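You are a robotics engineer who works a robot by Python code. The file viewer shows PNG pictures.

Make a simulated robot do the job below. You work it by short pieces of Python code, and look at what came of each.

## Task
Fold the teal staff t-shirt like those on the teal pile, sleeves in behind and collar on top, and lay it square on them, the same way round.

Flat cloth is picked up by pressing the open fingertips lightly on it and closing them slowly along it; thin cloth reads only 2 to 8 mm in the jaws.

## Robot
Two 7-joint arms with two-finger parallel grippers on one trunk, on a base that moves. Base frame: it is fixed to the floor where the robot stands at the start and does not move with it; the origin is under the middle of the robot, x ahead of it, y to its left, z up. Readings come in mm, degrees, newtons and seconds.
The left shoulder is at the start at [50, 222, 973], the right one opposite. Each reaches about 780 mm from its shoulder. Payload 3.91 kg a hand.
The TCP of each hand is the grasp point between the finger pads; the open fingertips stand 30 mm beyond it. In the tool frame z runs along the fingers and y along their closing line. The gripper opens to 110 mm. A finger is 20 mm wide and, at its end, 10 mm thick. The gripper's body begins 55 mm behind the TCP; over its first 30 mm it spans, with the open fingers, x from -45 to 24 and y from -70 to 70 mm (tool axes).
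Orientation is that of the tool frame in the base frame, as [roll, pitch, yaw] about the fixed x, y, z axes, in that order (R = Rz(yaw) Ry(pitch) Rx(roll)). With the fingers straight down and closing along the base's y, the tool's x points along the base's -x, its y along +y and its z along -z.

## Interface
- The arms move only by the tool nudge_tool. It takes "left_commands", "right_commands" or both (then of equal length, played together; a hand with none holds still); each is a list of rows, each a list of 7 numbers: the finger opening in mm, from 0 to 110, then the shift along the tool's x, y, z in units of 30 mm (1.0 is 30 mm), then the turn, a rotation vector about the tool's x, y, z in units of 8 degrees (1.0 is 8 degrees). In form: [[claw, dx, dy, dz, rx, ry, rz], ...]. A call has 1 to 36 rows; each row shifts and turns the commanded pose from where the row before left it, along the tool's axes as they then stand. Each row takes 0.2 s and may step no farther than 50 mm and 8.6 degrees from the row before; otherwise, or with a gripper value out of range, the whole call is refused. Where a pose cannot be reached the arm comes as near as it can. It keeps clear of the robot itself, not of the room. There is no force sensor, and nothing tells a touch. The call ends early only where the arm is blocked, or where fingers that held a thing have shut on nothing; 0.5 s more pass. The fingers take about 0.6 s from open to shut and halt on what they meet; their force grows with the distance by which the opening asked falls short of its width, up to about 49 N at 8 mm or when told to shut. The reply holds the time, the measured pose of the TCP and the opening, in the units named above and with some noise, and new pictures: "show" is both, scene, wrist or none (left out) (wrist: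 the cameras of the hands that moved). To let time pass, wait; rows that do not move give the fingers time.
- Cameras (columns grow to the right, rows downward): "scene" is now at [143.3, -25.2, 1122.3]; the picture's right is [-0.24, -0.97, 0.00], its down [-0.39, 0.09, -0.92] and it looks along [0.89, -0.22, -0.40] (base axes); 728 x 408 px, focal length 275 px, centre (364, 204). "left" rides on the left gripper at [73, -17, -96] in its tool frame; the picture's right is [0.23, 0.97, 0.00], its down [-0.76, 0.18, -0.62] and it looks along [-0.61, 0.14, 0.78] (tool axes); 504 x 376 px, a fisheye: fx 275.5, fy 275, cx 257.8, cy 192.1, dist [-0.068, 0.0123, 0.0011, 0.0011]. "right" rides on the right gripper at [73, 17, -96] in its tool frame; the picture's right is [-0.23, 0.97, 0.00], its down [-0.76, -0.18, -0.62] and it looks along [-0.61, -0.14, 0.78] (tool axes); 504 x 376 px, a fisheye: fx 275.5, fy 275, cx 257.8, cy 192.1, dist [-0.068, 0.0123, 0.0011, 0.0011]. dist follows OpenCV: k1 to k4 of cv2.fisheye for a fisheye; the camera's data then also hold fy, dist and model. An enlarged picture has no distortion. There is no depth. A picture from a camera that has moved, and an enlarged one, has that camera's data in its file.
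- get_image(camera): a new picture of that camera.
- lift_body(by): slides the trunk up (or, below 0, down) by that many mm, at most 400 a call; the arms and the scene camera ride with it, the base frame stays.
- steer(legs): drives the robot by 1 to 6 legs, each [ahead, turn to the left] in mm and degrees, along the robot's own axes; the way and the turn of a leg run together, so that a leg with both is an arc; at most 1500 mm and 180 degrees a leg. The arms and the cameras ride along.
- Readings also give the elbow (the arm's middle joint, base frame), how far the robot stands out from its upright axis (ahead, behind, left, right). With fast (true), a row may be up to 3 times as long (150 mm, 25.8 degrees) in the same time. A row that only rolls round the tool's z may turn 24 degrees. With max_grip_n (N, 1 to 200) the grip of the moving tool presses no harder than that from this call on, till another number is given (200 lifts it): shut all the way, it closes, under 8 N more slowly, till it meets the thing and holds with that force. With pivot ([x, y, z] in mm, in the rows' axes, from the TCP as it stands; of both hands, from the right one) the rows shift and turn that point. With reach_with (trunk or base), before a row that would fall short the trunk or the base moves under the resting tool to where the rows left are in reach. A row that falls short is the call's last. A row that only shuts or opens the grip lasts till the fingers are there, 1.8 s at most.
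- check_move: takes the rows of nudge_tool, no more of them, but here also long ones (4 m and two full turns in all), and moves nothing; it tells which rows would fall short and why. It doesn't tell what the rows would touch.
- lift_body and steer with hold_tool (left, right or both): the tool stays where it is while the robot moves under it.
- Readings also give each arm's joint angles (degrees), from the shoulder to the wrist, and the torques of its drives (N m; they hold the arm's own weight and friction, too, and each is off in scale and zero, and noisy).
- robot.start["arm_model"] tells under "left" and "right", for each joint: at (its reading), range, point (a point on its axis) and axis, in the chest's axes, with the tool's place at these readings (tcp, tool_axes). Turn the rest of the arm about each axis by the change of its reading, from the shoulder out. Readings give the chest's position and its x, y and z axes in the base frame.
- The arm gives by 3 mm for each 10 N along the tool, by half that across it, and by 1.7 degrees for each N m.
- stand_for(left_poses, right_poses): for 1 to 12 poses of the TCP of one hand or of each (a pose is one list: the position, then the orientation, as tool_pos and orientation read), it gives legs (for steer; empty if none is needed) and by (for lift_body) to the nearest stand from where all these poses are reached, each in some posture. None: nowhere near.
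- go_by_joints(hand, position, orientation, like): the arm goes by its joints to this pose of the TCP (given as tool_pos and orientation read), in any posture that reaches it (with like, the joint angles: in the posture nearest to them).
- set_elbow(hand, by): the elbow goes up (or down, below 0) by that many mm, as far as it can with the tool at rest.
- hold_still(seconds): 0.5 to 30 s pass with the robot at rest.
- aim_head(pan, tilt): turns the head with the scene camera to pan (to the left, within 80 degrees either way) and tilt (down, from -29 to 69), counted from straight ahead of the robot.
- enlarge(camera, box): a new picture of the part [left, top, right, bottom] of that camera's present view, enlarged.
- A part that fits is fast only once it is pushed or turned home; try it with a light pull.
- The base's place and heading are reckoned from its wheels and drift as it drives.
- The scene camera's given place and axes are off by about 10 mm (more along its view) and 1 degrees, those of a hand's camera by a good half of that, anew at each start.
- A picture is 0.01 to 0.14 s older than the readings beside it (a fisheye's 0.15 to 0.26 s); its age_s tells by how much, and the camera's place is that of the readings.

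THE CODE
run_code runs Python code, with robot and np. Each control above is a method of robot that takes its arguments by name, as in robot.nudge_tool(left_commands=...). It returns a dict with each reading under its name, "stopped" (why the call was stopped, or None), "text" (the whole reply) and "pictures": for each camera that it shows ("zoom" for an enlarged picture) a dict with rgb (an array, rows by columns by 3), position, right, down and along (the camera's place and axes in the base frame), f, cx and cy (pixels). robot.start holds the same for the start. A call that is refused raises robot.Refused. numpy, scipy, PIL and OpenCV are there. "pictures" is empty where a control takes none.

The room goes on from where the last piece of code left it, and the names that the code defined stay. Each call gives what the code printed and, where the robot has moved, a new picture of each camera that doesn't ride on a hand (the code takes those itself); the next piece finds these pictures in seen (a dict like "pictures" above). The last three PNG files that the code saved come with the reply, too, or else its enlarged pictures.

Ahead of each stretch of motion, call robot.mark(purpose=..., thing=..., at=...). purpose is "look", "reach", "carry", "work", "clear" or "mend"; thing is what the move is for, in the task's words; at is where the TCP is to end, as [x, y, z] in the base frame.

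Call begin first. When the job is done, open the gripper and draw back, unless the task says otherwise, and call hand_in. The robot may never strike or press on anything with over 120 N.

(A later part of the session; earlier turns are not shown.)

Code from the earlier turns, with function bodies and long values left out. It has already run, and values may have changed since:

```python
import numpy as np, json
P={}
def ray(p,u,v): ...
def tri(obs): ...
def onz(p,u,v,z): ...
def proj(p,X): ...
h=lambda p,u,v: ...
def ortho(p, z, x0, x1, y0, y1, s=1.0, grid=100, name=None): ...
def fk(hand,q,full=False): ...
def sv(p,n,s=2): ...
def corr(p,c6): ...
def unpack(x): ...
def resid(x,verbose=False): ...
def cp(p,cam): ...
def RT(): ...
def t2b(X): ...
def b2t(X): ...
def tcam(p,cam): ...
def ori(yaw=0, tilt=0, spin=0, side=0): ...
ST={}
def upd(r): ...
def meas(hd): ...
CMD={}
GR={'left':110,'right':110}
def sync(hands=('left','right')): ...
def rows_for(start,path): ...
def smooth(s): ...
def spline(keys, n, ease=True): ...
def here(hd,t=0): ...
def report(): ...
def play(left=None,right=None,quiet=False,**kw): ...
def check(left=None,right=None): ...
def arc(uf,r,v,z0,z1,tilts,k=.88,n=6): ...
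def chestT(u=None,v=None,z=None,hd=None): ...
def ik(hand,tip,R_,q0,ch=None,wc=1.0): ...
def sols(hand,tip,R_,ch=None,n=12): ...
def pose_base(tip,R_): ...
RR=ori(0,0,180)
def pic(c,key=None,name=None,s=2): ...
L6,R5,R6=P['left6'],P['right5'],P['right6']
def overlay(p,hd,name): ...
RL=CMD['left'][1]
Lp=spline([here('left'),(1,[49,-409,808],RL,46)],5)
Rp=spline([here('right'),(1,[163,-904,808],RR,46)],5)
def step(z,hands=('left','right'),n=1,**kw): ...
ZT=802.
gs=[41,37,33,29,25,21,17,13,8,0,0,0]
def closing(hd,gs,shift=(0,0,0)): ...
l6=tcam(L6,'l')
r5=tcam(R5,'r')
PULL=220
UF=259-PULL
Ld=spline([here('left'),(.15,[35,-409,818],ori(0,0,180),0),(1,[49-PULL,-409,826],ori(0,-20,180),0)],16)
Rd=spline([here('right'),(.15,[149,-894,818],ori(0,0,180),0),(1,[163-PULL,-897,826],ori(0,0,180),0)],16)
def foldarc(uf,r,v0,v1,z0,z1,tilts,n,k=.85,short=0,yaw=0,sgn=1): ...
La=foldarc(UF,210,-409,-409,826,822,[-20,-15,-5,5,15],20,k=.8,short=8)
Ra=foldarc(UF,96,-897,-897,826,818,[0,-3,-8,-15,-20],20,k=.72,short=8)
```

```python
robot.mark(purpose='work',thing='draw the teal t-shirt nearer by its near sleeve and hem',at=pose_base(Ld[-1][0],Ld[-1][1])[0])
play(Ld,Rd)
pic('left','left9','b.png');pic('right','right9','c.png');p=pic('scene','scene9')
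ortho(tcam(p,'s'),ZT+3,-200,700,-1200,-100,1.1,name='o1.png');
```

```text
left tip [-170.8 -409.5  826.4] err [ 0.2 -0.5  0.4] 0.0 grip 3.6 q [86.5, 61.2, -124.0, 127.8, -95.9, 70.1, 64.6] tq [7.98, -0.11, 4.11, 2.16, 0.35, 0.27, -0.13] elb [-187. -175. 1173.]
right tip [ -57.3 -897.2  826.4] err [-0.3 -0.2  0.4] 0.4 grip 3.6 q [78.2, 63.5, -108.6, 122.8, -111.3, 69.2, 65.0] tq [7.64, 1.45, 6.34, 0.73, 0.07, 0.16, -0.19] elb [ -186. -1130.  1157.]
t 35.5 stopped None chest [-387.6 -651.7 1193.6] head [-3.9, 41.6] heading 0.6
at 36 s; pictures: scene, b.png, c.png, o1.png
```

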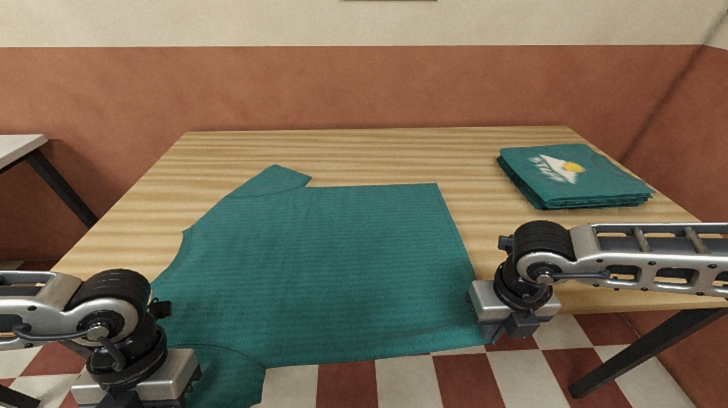

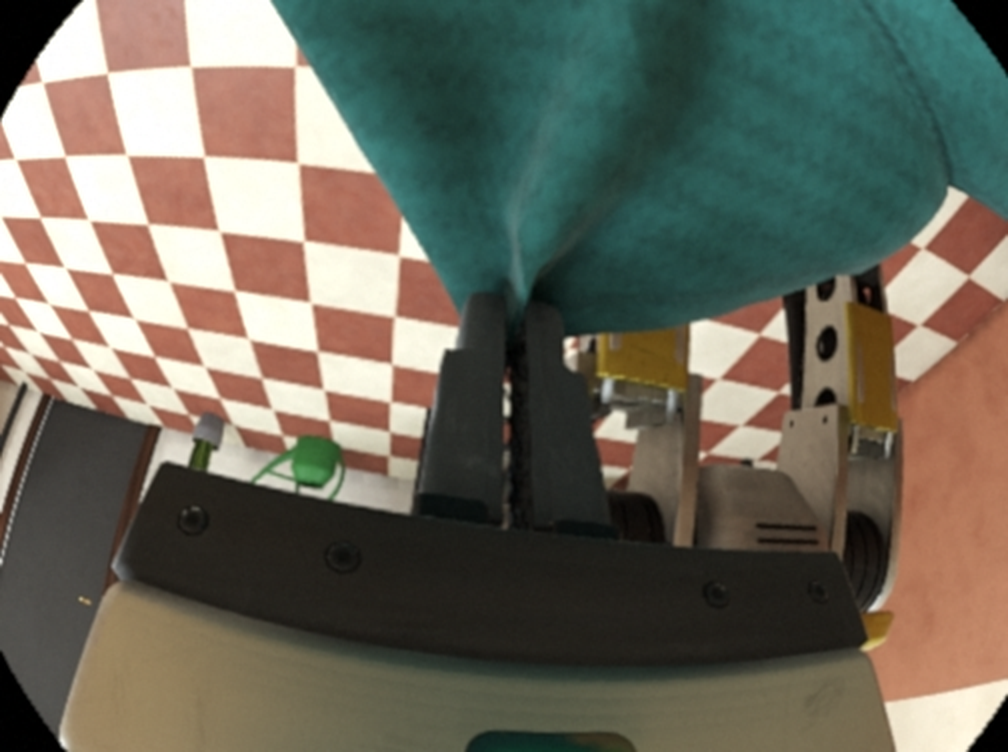

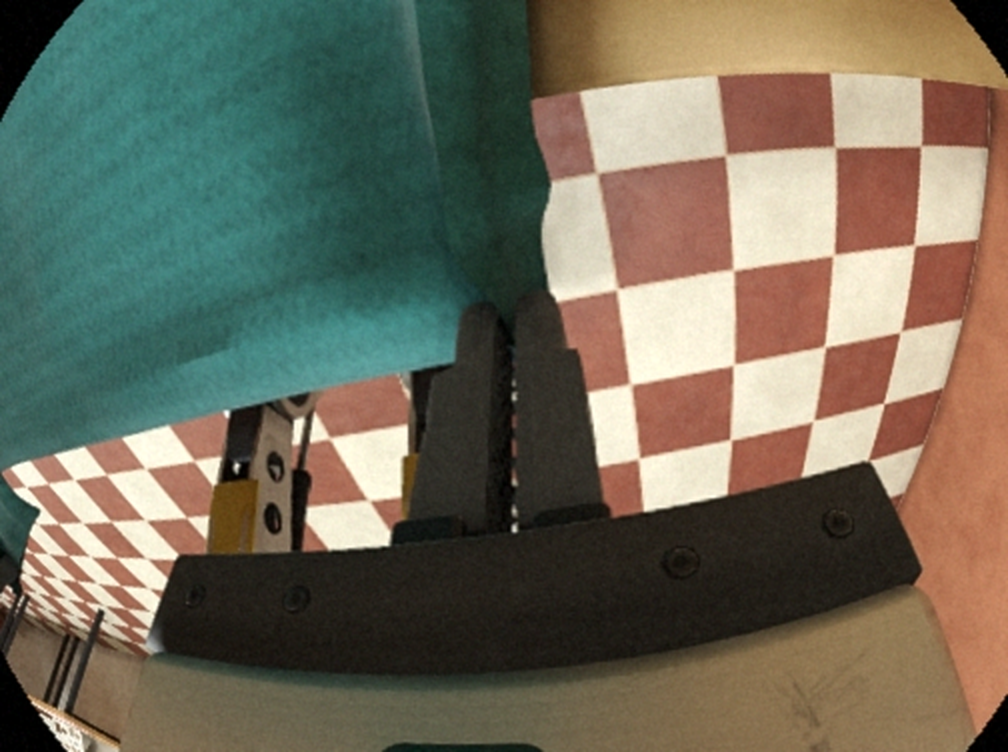

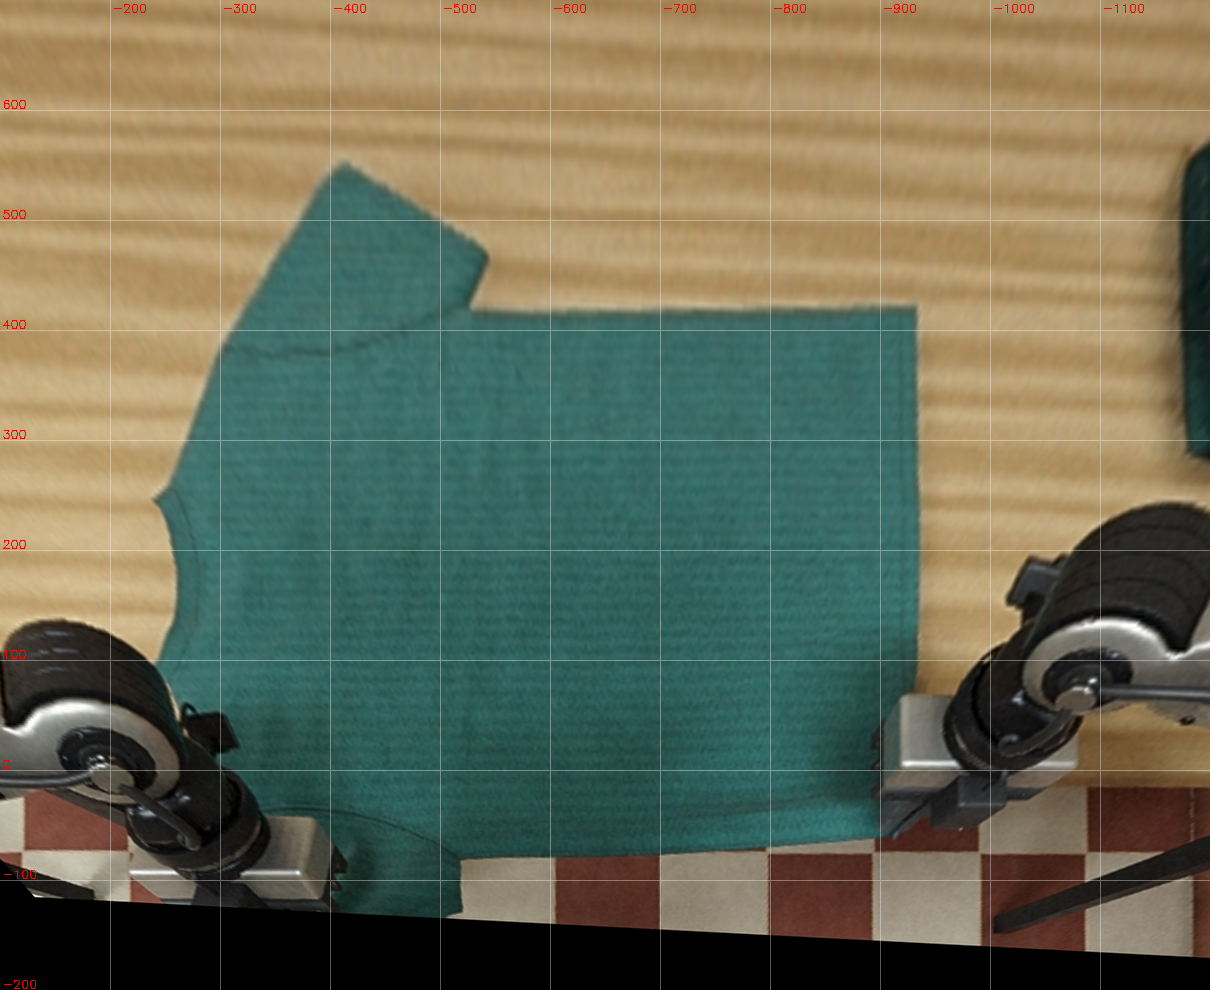

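```python
def foldarc2(u0,u1,v0,v1,z0,z1,hh,tilts,n,yaw=(0,0)):
    out=[];c=(u0+u1)/2;r=(u1-u0)/2
    for i in range(1,n+1):
        s=i/n;s=.6*s+.4*smooth(s);a=np.pi*s
        x=-r*np.cos(a)*(1-.12*np.sin(a)**2)
        out.append((np.array([c+x,v0+(v1-v0)*s,z0+(z1-z0)*s+hh*abs(np.sin(a))**1.15]),ori(np.interp(s,[0,1],yaw),np.interp(s,np.linspace(0,1,len(tilts)),tilts),180),0))
    return out
La=foldarc2(-171,222,-409,-409,826,832,165,[-20,-15,-5,5,12],22)
Ra=foldarc2(-57,112,-897,-899,826,826,66,[0,-5,-12,-22,-28],22)
check(La,Ra)
robot.mark(purpose='work',thing='fold the near side and sleeve in over the back',at=pose_base(La[-1][0],La[-1][1])[0])
play(La,Ra)
pic('left','left10','b.png');pic('right','right10','c.png');p=pic('scene','scene10')
ortho(tcam(p,'s'),ZT+6,-100,600,-1100,-100,1.3,grid=50,name='o1.png');
```

```text
every row is in reach
left tip [ 221.7 -410.4  831.6] err [-0.3 -1.4 -0.4] 0.2 grip 3.6 q [82.1, 27.6, -107.4, 55.5, -89.9, 58.1, 29.9] tq [16.28, 0.81, 4.58, -0.29, -0.31, -0.31, -0.03] elb [ -73. -305. 1149.]
right tip [ 111.7 -898.9  826. ] err [-0.3  0.1  0. ] 0.3 grip 3.6 q [75.8, 17.8, -102.3, 30.3, -76.2, 97.0, 12.7] tq [14.78, 1.86, 3.3, -0.7, 0.04, 0.41, -0.1] elb [ -55. -942. 1117.]
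t 41.1 stopped None chest [-387.7 -651.9 1192.3] head [-3.9, 41.6] heading 0.6
at 41 s; pictures: scene, b.png, c.png, o1.png
```

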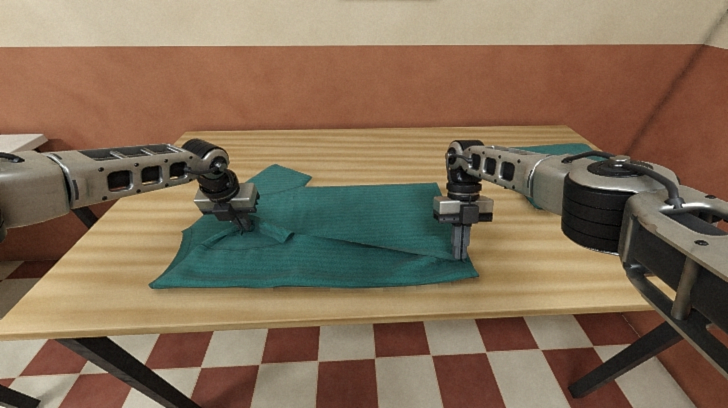

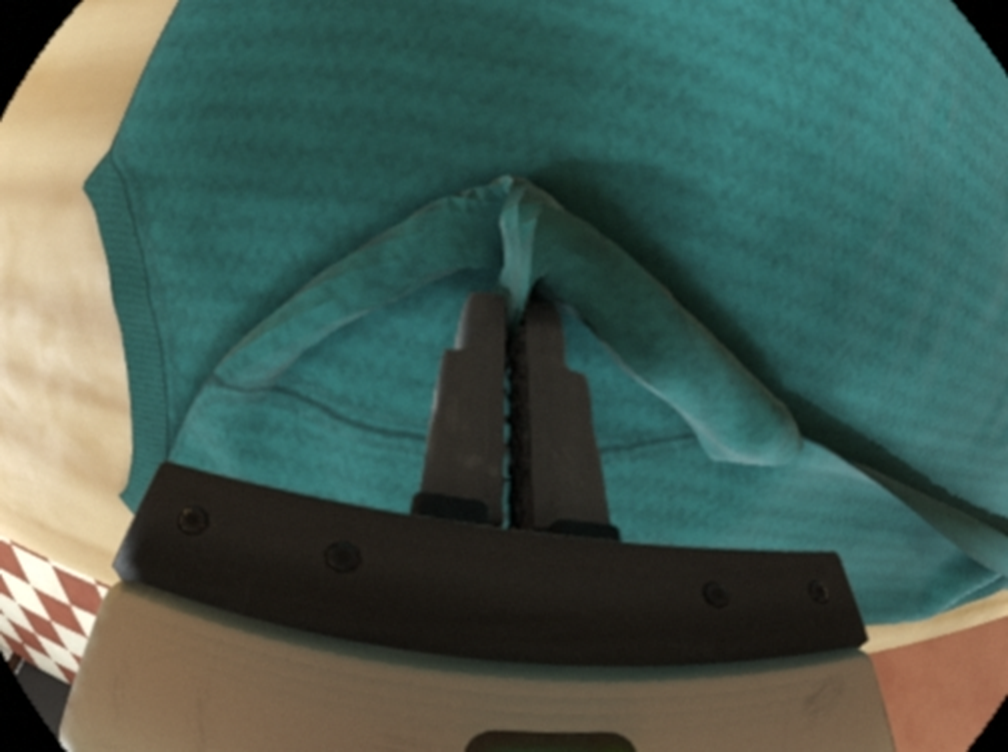

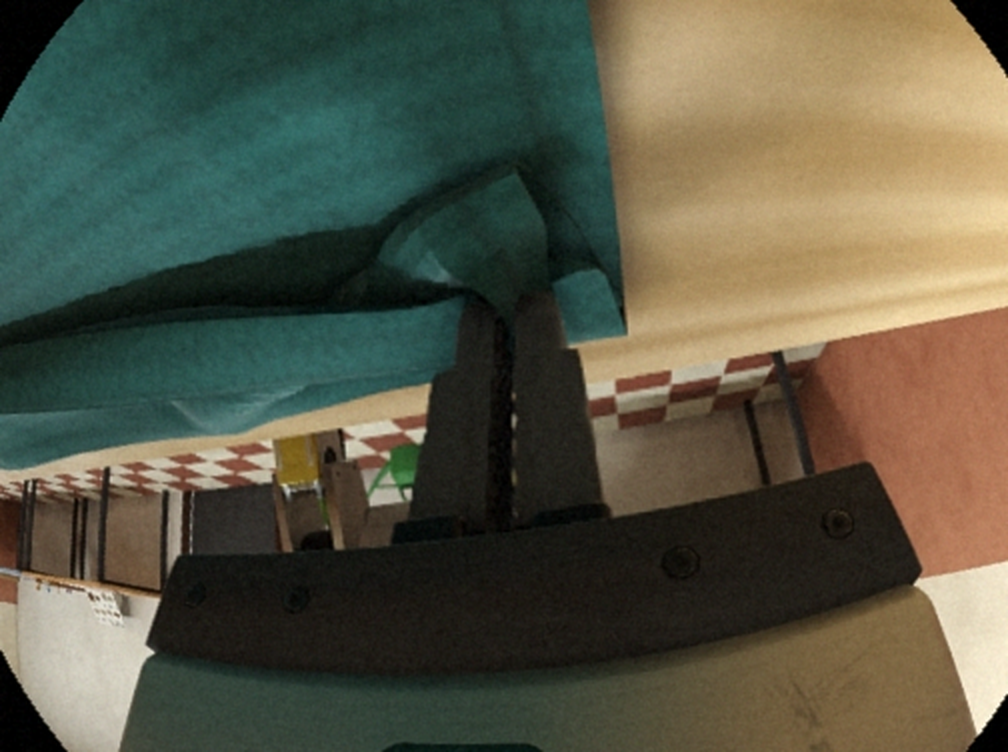

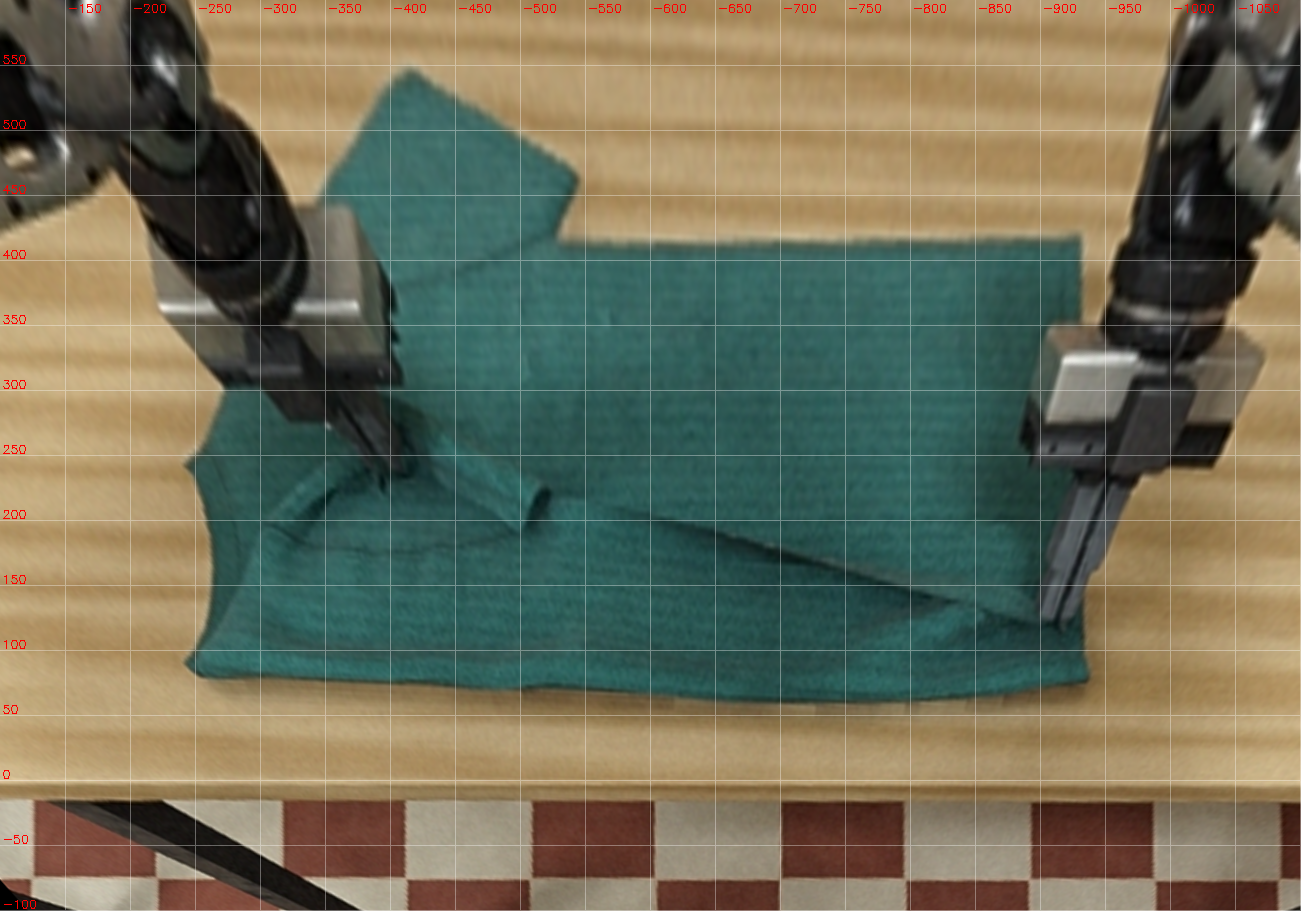

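```python
def zoom(box,name,cam='scene',s=2,key=None):
    p=robot.enlarge(camera=cam,box=box)['pictures']['zoom'];sv(p,name,s)
    if key:P[key]=p
    return p
zoom([135,175,335,300],'a.png');zoom([330,200,510,300],'b.png');
```

```text
at 41 s; pictures: a.png, b.png
```

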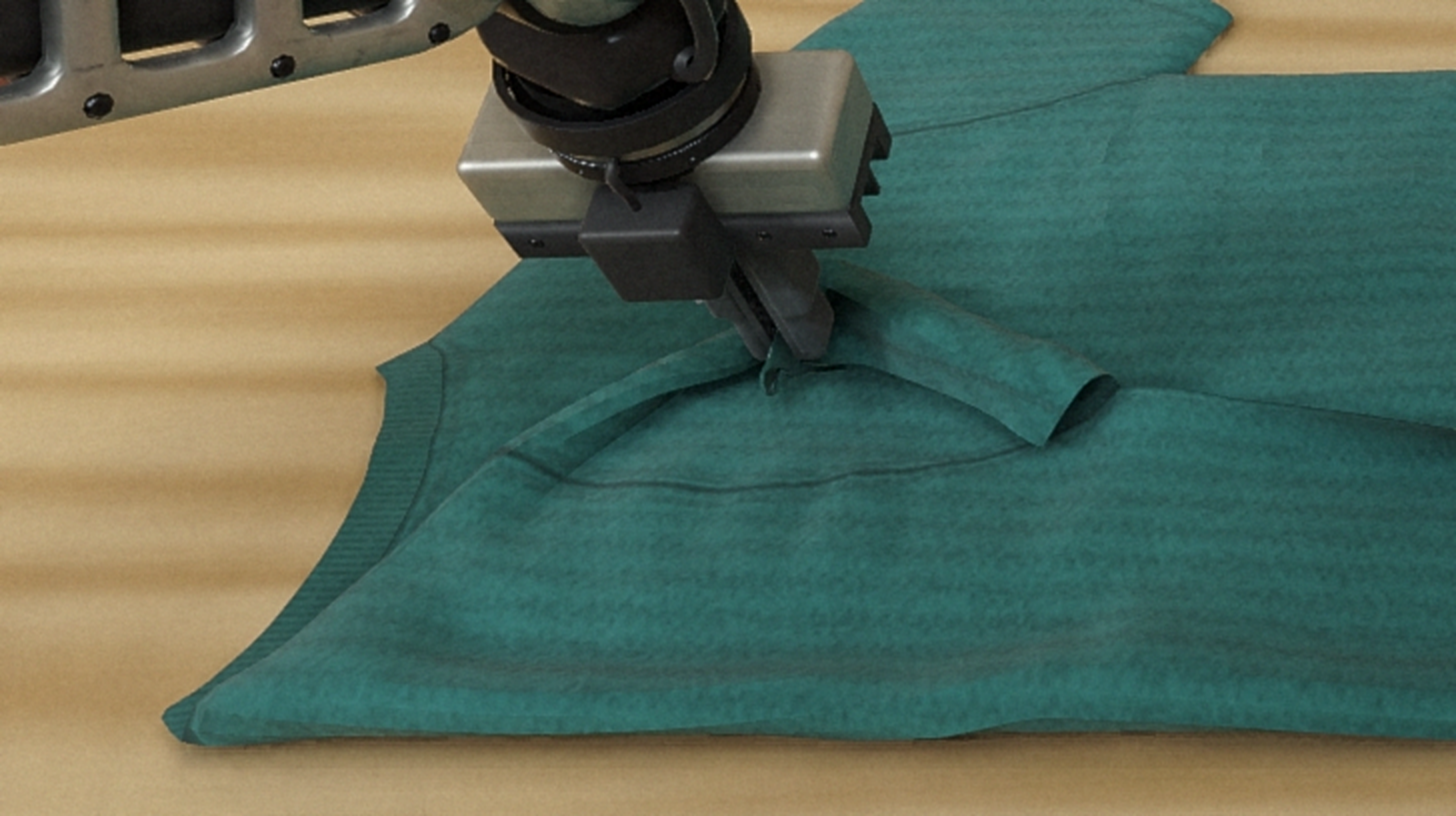

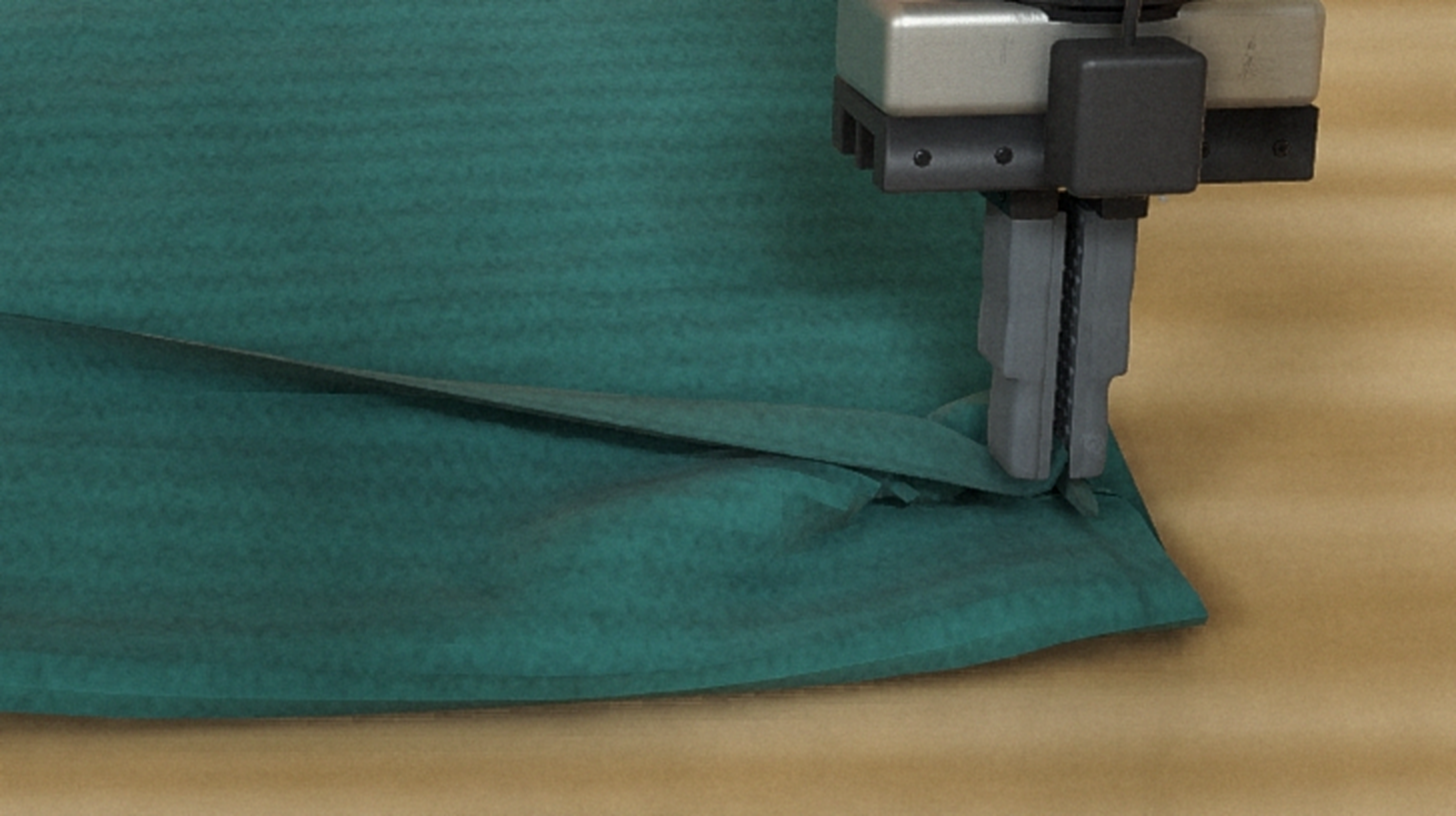

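```python
l9=tcam(P['left9'],'l');r9=tcam(P['right9'],'r');r10=tcam(P['right10'],'r')
def onv(p,u,v,vv):
    o,d=ray(p,u/2,v/2);X=o+d*(vv-o[1])/d[1];return (X-[-387.7,-651.8,0]).round()
print('yellow left leg low/high', tri([h(l9,640,388),h(r10,298,482)]),tri([h(r9,232,481),h(l6,556,493)]))
for nm,uv,vv in [('R yellow low in',(845,305),-745),('R yellow top in',(850,425),-745),('R plate low',(843,408),-735),('R plate up',(835,550),-735),('R outer plate',(900,480),-815),('R outer plate up',(885,600),-815),('L plate',(695,378),-572),('L plate up',(690,545),-572),('pelvis',(800,520),-690),('yellow top',(890,625),-830),('knee',(870,270),-780)]:
    print(nm,onv(l9,*uv,vv))
print('knees',tri([h(l6,556,362),h(r5,340,445)]), onv(l6,556,362,-534),onv(l6,556,400,-534),onv(l6,556,440,-534),onv(r5,492,420,-773),onv(r5,492,460,-773))
print('leg foot',onz(tcam(P['scene9'],'s'),572,394,0),onz(tcam(P['scene9'],'s'),582,398,0), 'wall',onz(tcam(P['scene9'],'s'),623,313,0))
```

```text
yellow left leg low/high (array([-340.8, -529.1,  724.4]), [2.3, 2.3]) (array([-296.2, -532.5,  616.7]), [5.0, 5.0])
R yellow low in [ 77. -93. 611.]
R yellow top in [ 40. -93. 719.]
R plate low [ 45. -83. 706.]
R plate up [  5. -83. 824.]
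R outer plate [  34. -163.  765.]
R outer plate up [  -7. -163.  871.]
L plate [ 52.  80. 714.]
L plate up [ 28.  80. 830.]
pelvis [ 11. -38. 800.]
yellow top [ -15. -178.  896.]
knee [ 100. -128.  572.]
knees (array([-241. , -525.6,  491.5]), [22.6, 22.6]) [135. 118. 436.] [121. 118. 492.] [108. 118. 547.] [ 124. -121.  500.] [ 115. -121.  570.]
leg foot [   42.23946487 -1541.06109706     0.        ] [ 2.68539557e+01 -1.57286958e+03  2.27373675e-13] wall [  365.36193454 -2017.05488886     0.        ]
at 41 s; pictures: none, as the robot has not moved
```

```python
def tryp(hand,poses,ch,q0=None,wc=1.):
    q=np.array(ST[hand+'_joint angles'],float) if q0 is None else np.array(q0,float)
    for tip,R_ in poses:
        q,e,m,el=ik(hand,tip,R_,q,ch,wc)
        print('  ',hand,np.round(tip),q.round(),'err',round(e,1),'m',round(m),'elb',el.round())
    return q
ch=(np.array([-150,-684,1193.]),-15)
tryp('left',[([222,-409,832],ori(0,12,180)),([70,-409,1020],ori(0,-40,180)),([12,-409,990],ori(0,-55,180)),([158,-409,845],ori(0,-60,180)),([240,-409,825],ori(0,-30,180))],ch)
tryp('right',[([112,-899,826],ori(0,-28,180)),([55,-899,915],ori(0,-50,180)),([12,-899,890],ori(0,-60,180)),([49,-899,845],ori(0,-60,180))],ch)
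for z in (1193,1130):
  ch=(np.array([-150,-684,z]),-15);print(z)
  for sp in (90,270):
    tryp('left',[([512,-412,802],ori(0,0,sp))],ch);tryp('right',[([398,-918,802],ori(0,0,sp))],ch)
```

```text
left [ 222 -409  832] [  13.   93.  -50.  132. -128.   56.   69.] err 0.0 m 12 elb [  45. -198. 1194.]
   left [  70 -409 1020] [  2. 120. -19. 134. -48.  87.  41.] err 0.0 m 10 elb [  36. -233. 1336.]
   left [  12 -409  990] [-13. 116. -20. 135. -49.  85.  40.] err 0.0 m 9 elb [  71. -234. 1311.]
   left [ 158 -409  845] [-66. 143.   0.  96. -25.  68.   9.] err 37.7 m 0 elb [ 220. -367. 1271.]
   left [ 240 -409  825] [-66. 145.   1.  91. -26.  52.   9.] err 0.7 m 0 elb [ 224. -380. 1275.]
   right [ 112 -899  826] [  78.   31. -108.   99.  -82.   85.   51.] err 0.0 m 30 elb [   54. -1111.  1131.]
   right [  55 -899  915] [  90.   29. -116.  100.  -55.   95.   50.] err 0.0 m 20 elb [   67. -1106.  1183.]
   right [  12 -899  890] [  82.   29. -118.   99.  -54.   97.   50.] err 0.0 m 18 elb [   63. -1105.  1147.]
   right [  49 -899  845] [  77.   22. -118.   83.  -56.   99.   42.] err 0.0 m 16 elb [   79. -1075.  1119.]
1193
   left [ 512 -412  802] [ 71.  28. -84.  14. -91.  73.  90.] err 0.1 m 12 elb [ 236. -430. 1106.]
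   right [ 398 -918  802] [ 73.  -3. -91.  21. -97.  74. -79.] err 0.0 m 19 elb [ 123. -950. 1104.]
   left [ 512 -412  802] [ 71.  28. -84.  14. -91.  73. -90.] err 0.1 m 12 elb [ 236. -430. 1106.]
   right [ 398 -918  802] [ 73.  -3. -91.  21. -97.  74. 101.] err 0.0 m 19 elb [ 123. -950. 1104.]
1130
   left [ 512 -412  802] [ 78.  39. -89.  35. -90.  78. 101.] err 0.0 m 33 elb [ 231. -379. 1080.]
   right [ 398 -918  802] [ 80.   4. -94.  37. -92.  79. -71.] err 0.0 m 27 elb [ 124. -990. 1077.]
   left [ 512 -412  802] [ 78.  39. -89.  35. -90.  78. -79.] err 0.0 m 33 elb [ 231. -379. 1080.]
   right [ 398 -918  802] [ 80.   4. -94.  37. -92.  79. 109.] err 0.0 m 27 elb [ 124. -990. 1077.]
at 41 s; pictures: none, as the robot has not moved
```

```python
for uu in (-160,-190):
  ch=(np.array([uu,-650,1193.]),0);print(uu)
  tryp('left',[([222,-409,832],ori(0,12,180)),([150,-409,920],ori(0,-20,180)),([70,-409,1000],ori(0,-45,180)),([12,-409,980],ori(0,-55,180)),([90,-409,915],ori(0,-58,180)),([158,-409,845],ori(0,-58,180)),([240,-409,825],ori(0,-30,180))],ch,wc=3)
  tryp('right',[([112,-899,826],ori(0,-28,180)),([55,-899,915],ori(0,-50,180)),([12,-899,890],ori(0,-60,180)),([49,-899,845],ori(0,-60,180))],ch,wc=3)
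```

```text
-160
   left [ 222 -409  832] [  60.   62.  -87.  121. -125.   72.   64.] err 0.0 m 23 elb [  25. -173. 1117.]
   left [ 150 -409  920] [  89.   59. -102.  116.  -79.   90.   56.] err 0.0 m 25 elb [  58. -181. 1186.]
   left [  70 -409 1000] [ 102.   59. -112.  117.  -52.  102.   57.] err 0.0 m 13 elb [  58. -183. 1220.]
   left [  12 -409  980] [  92.   62. -110.  123.  -52.  102.   60.] err 0.0 m 13 elb [  47. -174. 1190.]
   left [  90 -409  915] [  86.   47. -116.   97.  -53.  102.   45.] err 0.0 m 13 elb [ 105. -223. 1170.]
   left [ 158 -409  845] [  77.   32. -117.   67.  -56.  105.   30.] err 0.1 m 10 elb [ 143. -285. 1127.]
   left [ 240 -409  825] [  78.   37. -105.   73.  -75.   90.   34.] err 0.0 m 25 elb [ 132. -263. 1136.]
   right [ 112 -899  826] [  70.   58. -100.  110.  -87.   86.   52.] err 0.0 m 29 elb [   55. -1113.  1129.]
   right [  55 -899  915] [  84.   57. -111.  112.  -62.   98.   52.] err 0.0 m 17 elb [   65. -1112.  1169.]
   right [  12 -899  890] [  75.   56. -111.  110.  -61.   98.   51.] err 0.0 m 17 elb [   63. -1109.  1140.]
   right [  49 -899  845] [  72.   48. -113.   95.  -62.   98.   44.] err 0.0 m 17 elb [   89. -1082.  1120.]
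-190
   left [ 222 -409  832] [  64.   59.  -88.  115. -122.   71.   61.] err 0.0 m 29 elb [  13. -182. 1119.]
   left [ 150 -409  920] [  91.   56. -104.  109.  -78.   90.   52.] err 0.0 m 25 elb [  44. -193. 1190.]
   left [  70 -409 1000] [ 103.   54. -114.  110.  -51.  103.   53.] err 0.0 m 12 elb [  45. -196. 1228.]
   left [  12 -409  980] [  95.   58. -113.  116.  -51.  103.   56.] err 0.0 m 12 elb [  34. -186. 1199.]
   left [  90 -409  915] [  88.   42. -118.   89.  -52.  104.   41.] err 0.0 m 11 elb [  91. -240. 1174.]
   left [ 158 -409  845] [  77.   26. -118.   55.  -55.  108.   25.] err 0.1 m 7 elb [ 125. -311. 1121.]
   left [ 240 -409  825] [  78.   32. -106.   62.  -74.   92.   29.] err 0.0 m 23 elb [ 116. -287. 1133.]
   right [ 112 -899  826] [  73.   54. -101.  103.  -84.   86.   48.] err 0.0 m 29 elb [   42. -1101.  1132.]
   right [  55 -899  915] [  87.   53. -113.  105.  -60.   99.   48.] err 0.0 m 16 elb [   53. -1099.  1175.]
   right [  12 -899  890] [  79.   52. -113.  104.  -59.  100.   48.] err 0.0 m 15 elb [   51. -1096.  1146.]
   right [  49 -899  845] [  74.   44. -114.   88.  -60.   99.   40.] err 0.0 m 16 elb [   76. -1066.  1124.]
at 41 s; pictures: none, as the robot has not moved
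```

```python
robot.mark(purpose='work',thing='step up to the table while holding the near flap',at=ST['left_tool_pos'])
r=upd(robot.steer(legs=[[226,0]],hold_tool='both'));report()
p=pic('scene','scene11');pic('left','left11','b.png');pic('right','right11','c.png');
```

```text
left tip [ 221.2 -410.   831.8] err [-0.8 -1.  -0.2] 0.2 grip 3.6 q [88.6, 57.7, -119.7, 120.4, -120.2, 59.7, 72.3] tq [9.28, -0.04, 5.17, 1.37, -0.33, -0.09, -0.06] elb [  55. -181. 1178.]
right tip [ 110.3 -899.7  825.7] err [-1.7 -0.7 -0.3] 0.2 grip 3.6 q [76.3, 57.8, -107.7, 110.0, -84.4, 82.0, 51.3] tq [8.06, 2.76, 5.84, 0.54, 0.35, 0.32, -0.13] elb [   61. -1110.  1145.]
t 46.5 stopped None chest [-163.2 -648.6 1191.9] head [-3.9, 41.6] heading 0.7
at 47 s; pictures: scene, b.png, c.png
```

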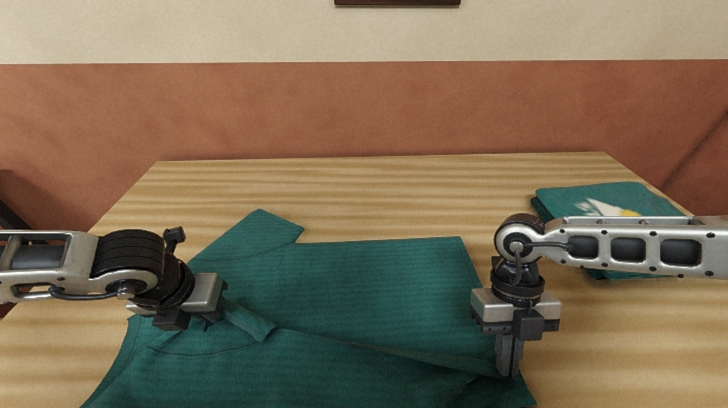

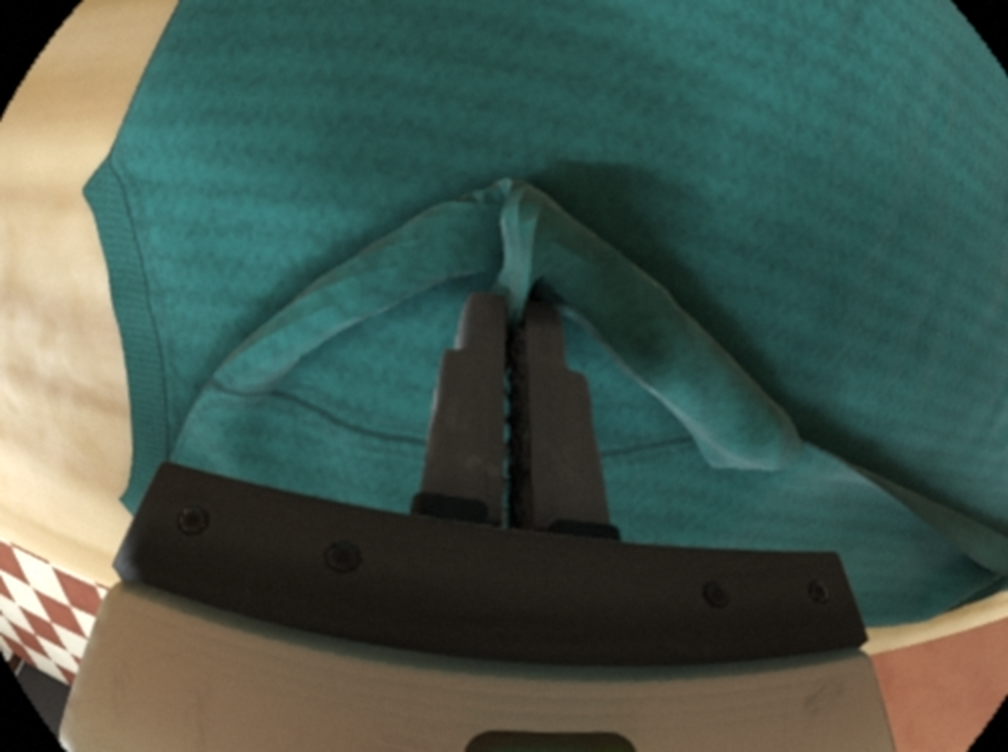

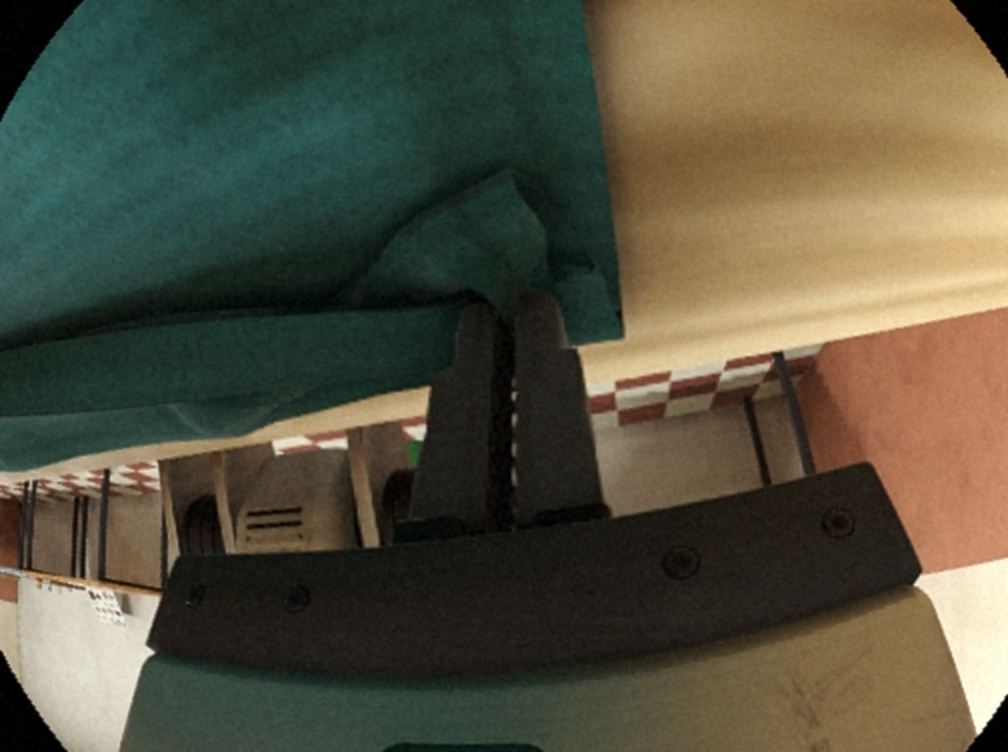

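```python
robot.mark(purpose='look',thing='near fold of the teal t-shirt',at=ST['left_tool_pos'])
r=upd(robot.aim_head(pan=0,tilt=62));print(r['stopped'],r['head pan, tilt'])
sync()
Lb=spline([here('left'),(.35,[155,-409,915],ori(0,-18,180),0),(.7,[75,-409,992],ori(0,-42,180),0),(1,[15,-409,980],ori(0,-55,180),0)],16)
Rb=spline([here('right'),(.35,[88,-899,868],ori(0,-40,180),0),(.7,[50,-899,902],ori(0,-52,180),0),(1,[8,-899,880],ori(0,-58,180),0)],16)
Lc=spline([(0,)+Lb[-1],(.5,[80,-409,925],ori(0,-57,180),0),(1,[135,-409,858],ori(0,-58,180),0)],10)
Rc=spline([(0,)+Rb[-1],(.5,[24,-899,868],ori(0,-59,180),0),(1,[38,-899,850],ori(0,-60,180),0)],10)
r=check(Lb+Lc,Rb+Rc)
if 'every row' in r['text']:
    robot.mark(purpose='mend',thing='lift the near flap to roll its fold back to the line',at=pose_base(Lb[-1][0],Lb[-1][1])[0])
    play(Lb,Rb)
    p=pic('scene','scene12','a.png');pic('left','left12','b.png');pic('right','right12','c.png');
```

```text
None [0.0, 61.9]
every row is in reach
left tip [  14.7 -409.4  980.1] err [-0.3 -0.4  0.1] 0.1 grip 3.6 q [96.7, 58.9, -115.9, 121.2, -50.3, 100.0, 58.1] tq [8.26, -0.36, 4.56, 1.39, 0.52, 0.33, -0.1] elb [  50. -179. 1203.]
right tip [   7.3 -899.4  879.5] err [-0.7 -0.4 -0.5] 0.3 grip 3.6 q [72.5, 58.3, -108.9, 111.3, -64.4, 97.2, 51.7] tq [7.82, 2.41, 5.33, 1.11, 0.75, 0.58, -0.11] elb [   55. -1111.  1134.]
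t 51.8 stopped None chest [-162.9 -648.7 1191.6] head [0.0, 61.9] heading 0.7
at 52 s; pictures: scene, a.png, b.png, c.png
```

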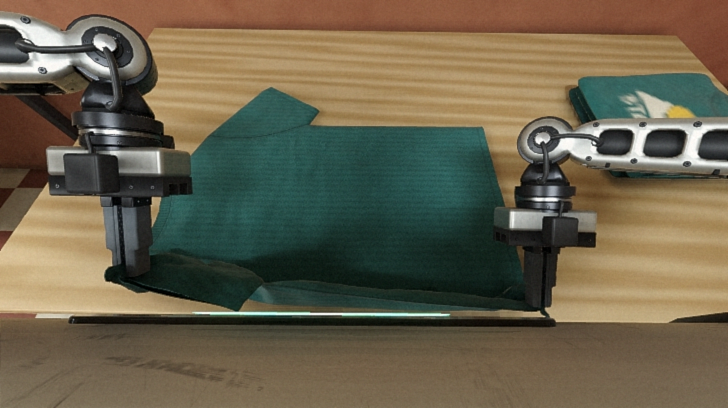

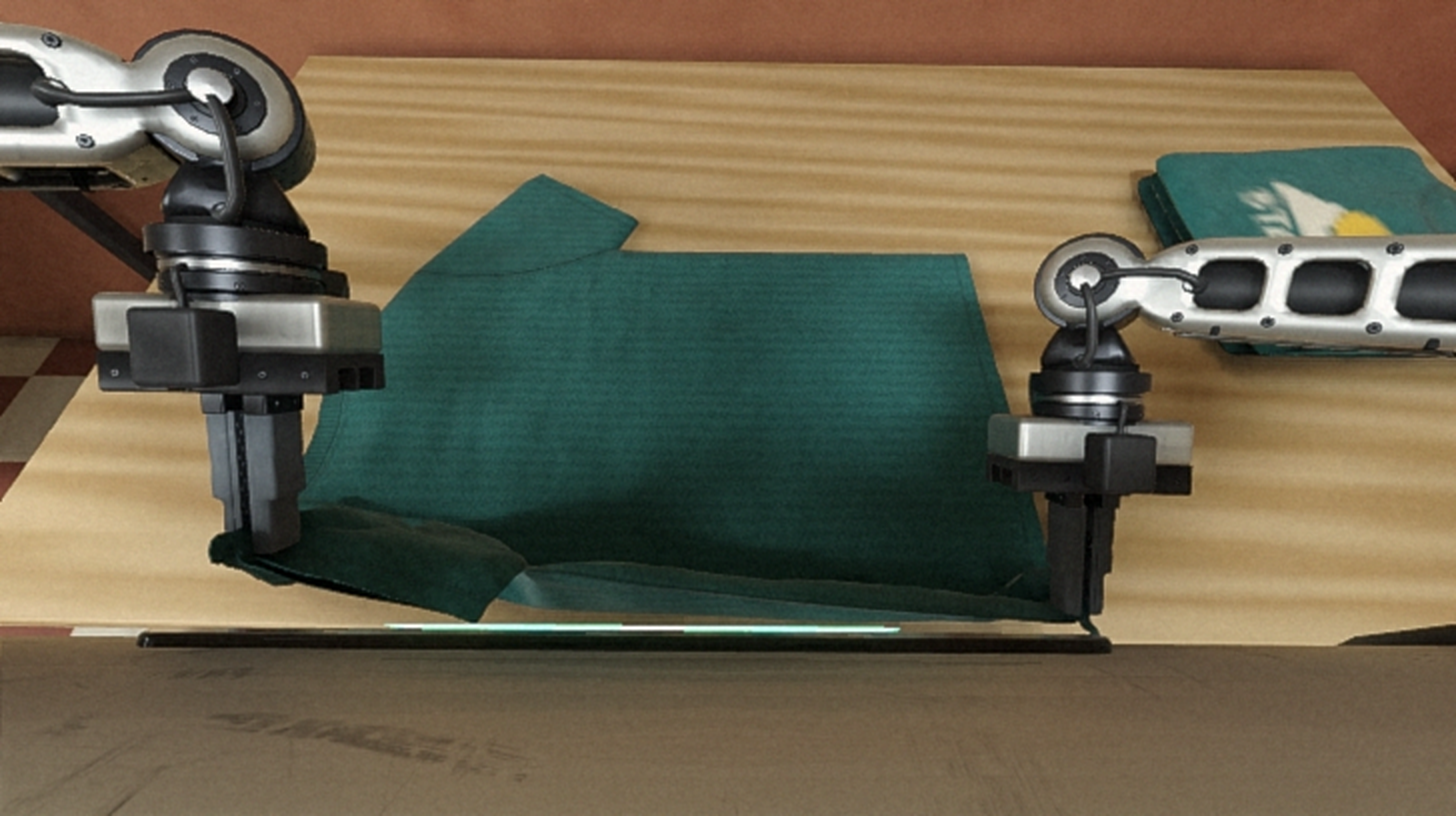

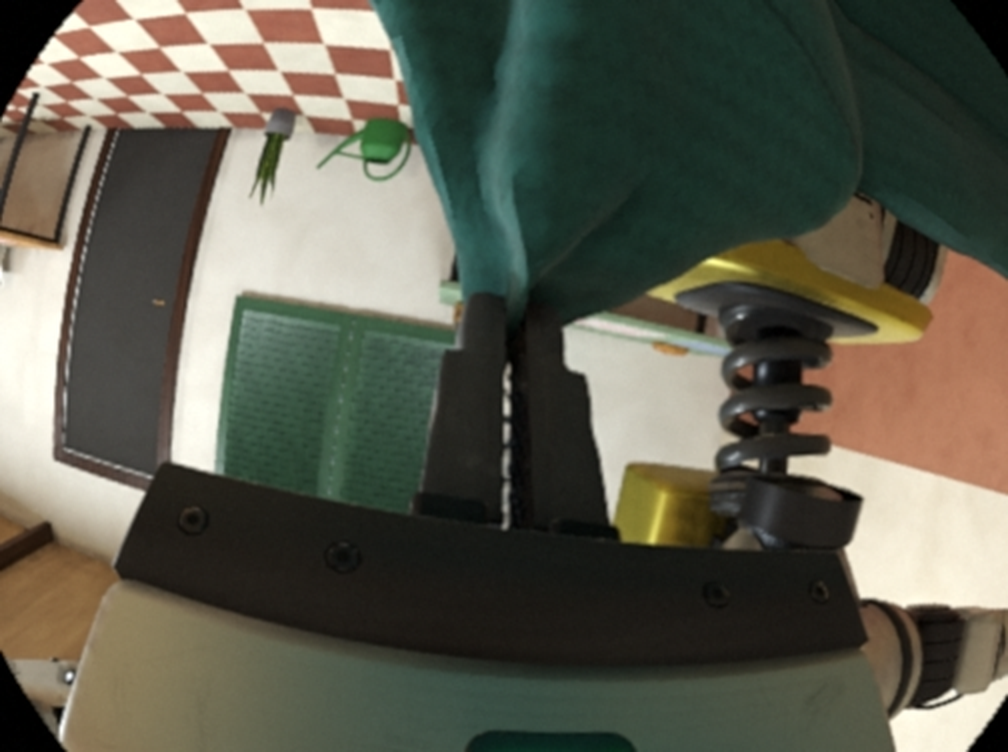

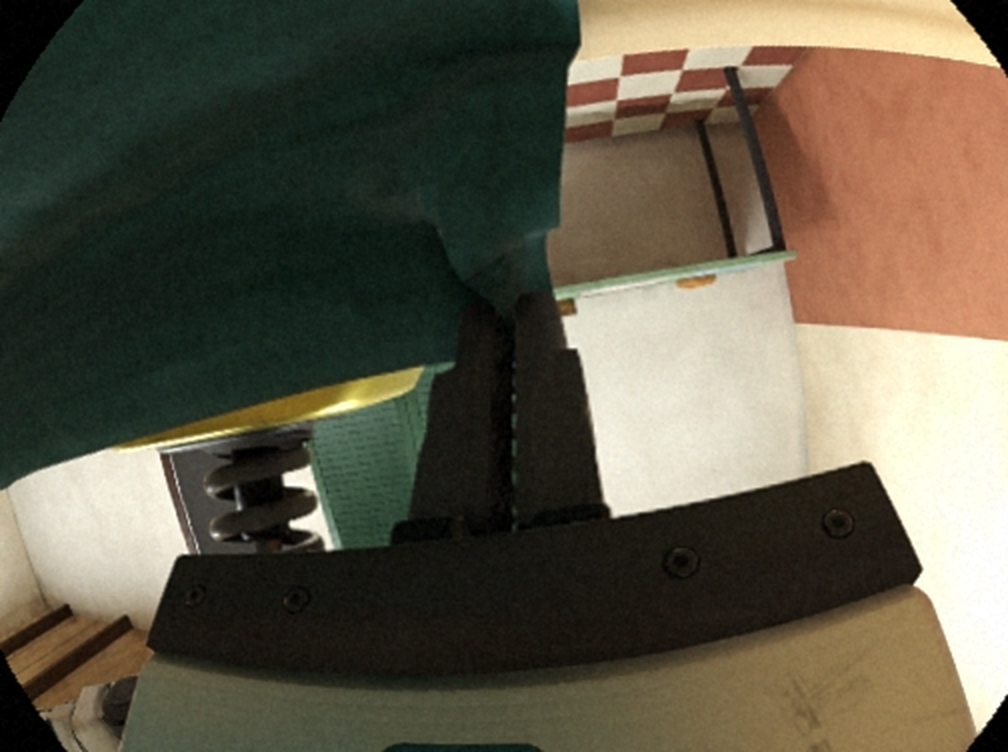

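```python
robot.mark(purpose='work',thing='lay the near side and sleeve on the back',at=pose_base(Lc[-1][0],Lc[-1][1])[0])
play(Lc,Rc)
p=pic('scene','scene13');pic('left','left13','b.png');pic('right','right13','c.png')
ortho(tcam(p,'s'),ZT+6,-100,600,-1100,-100,1.3,grid=50,name='o1.png');
```

```text
left tip [ 134.5 -409.3  858. ] err [-0.5 -0.3 -0. ] 0.3 grip 3.6 q [79.8, 35.4, -117.4, 75.7, -55.0, 102.6, 34.3] tq [13.01, 1.09, 4.45, 0.82, 0.27, 0.54, -0.01] elb [ 130. -265. 1138.]
right tip [  37.3 -898.6  850.3] err [-0.7  0.4  0.3] 0.3 grip 3.6 q [70.9, 51.3, -110.5, 99.1, -63.5, 97.9, 45.8] tq [8.82, 3.2, 5.29, 1.13, 0.69, 0.64, -0.14] elb [   80. -1088.  1120.]
t 54.8 stopped None chest [-163.  -648.7 1191.9] head [0.0, 61.9] heading 0.7
at 55 s; pictures: scene, b.png, c.png, o1.png
```

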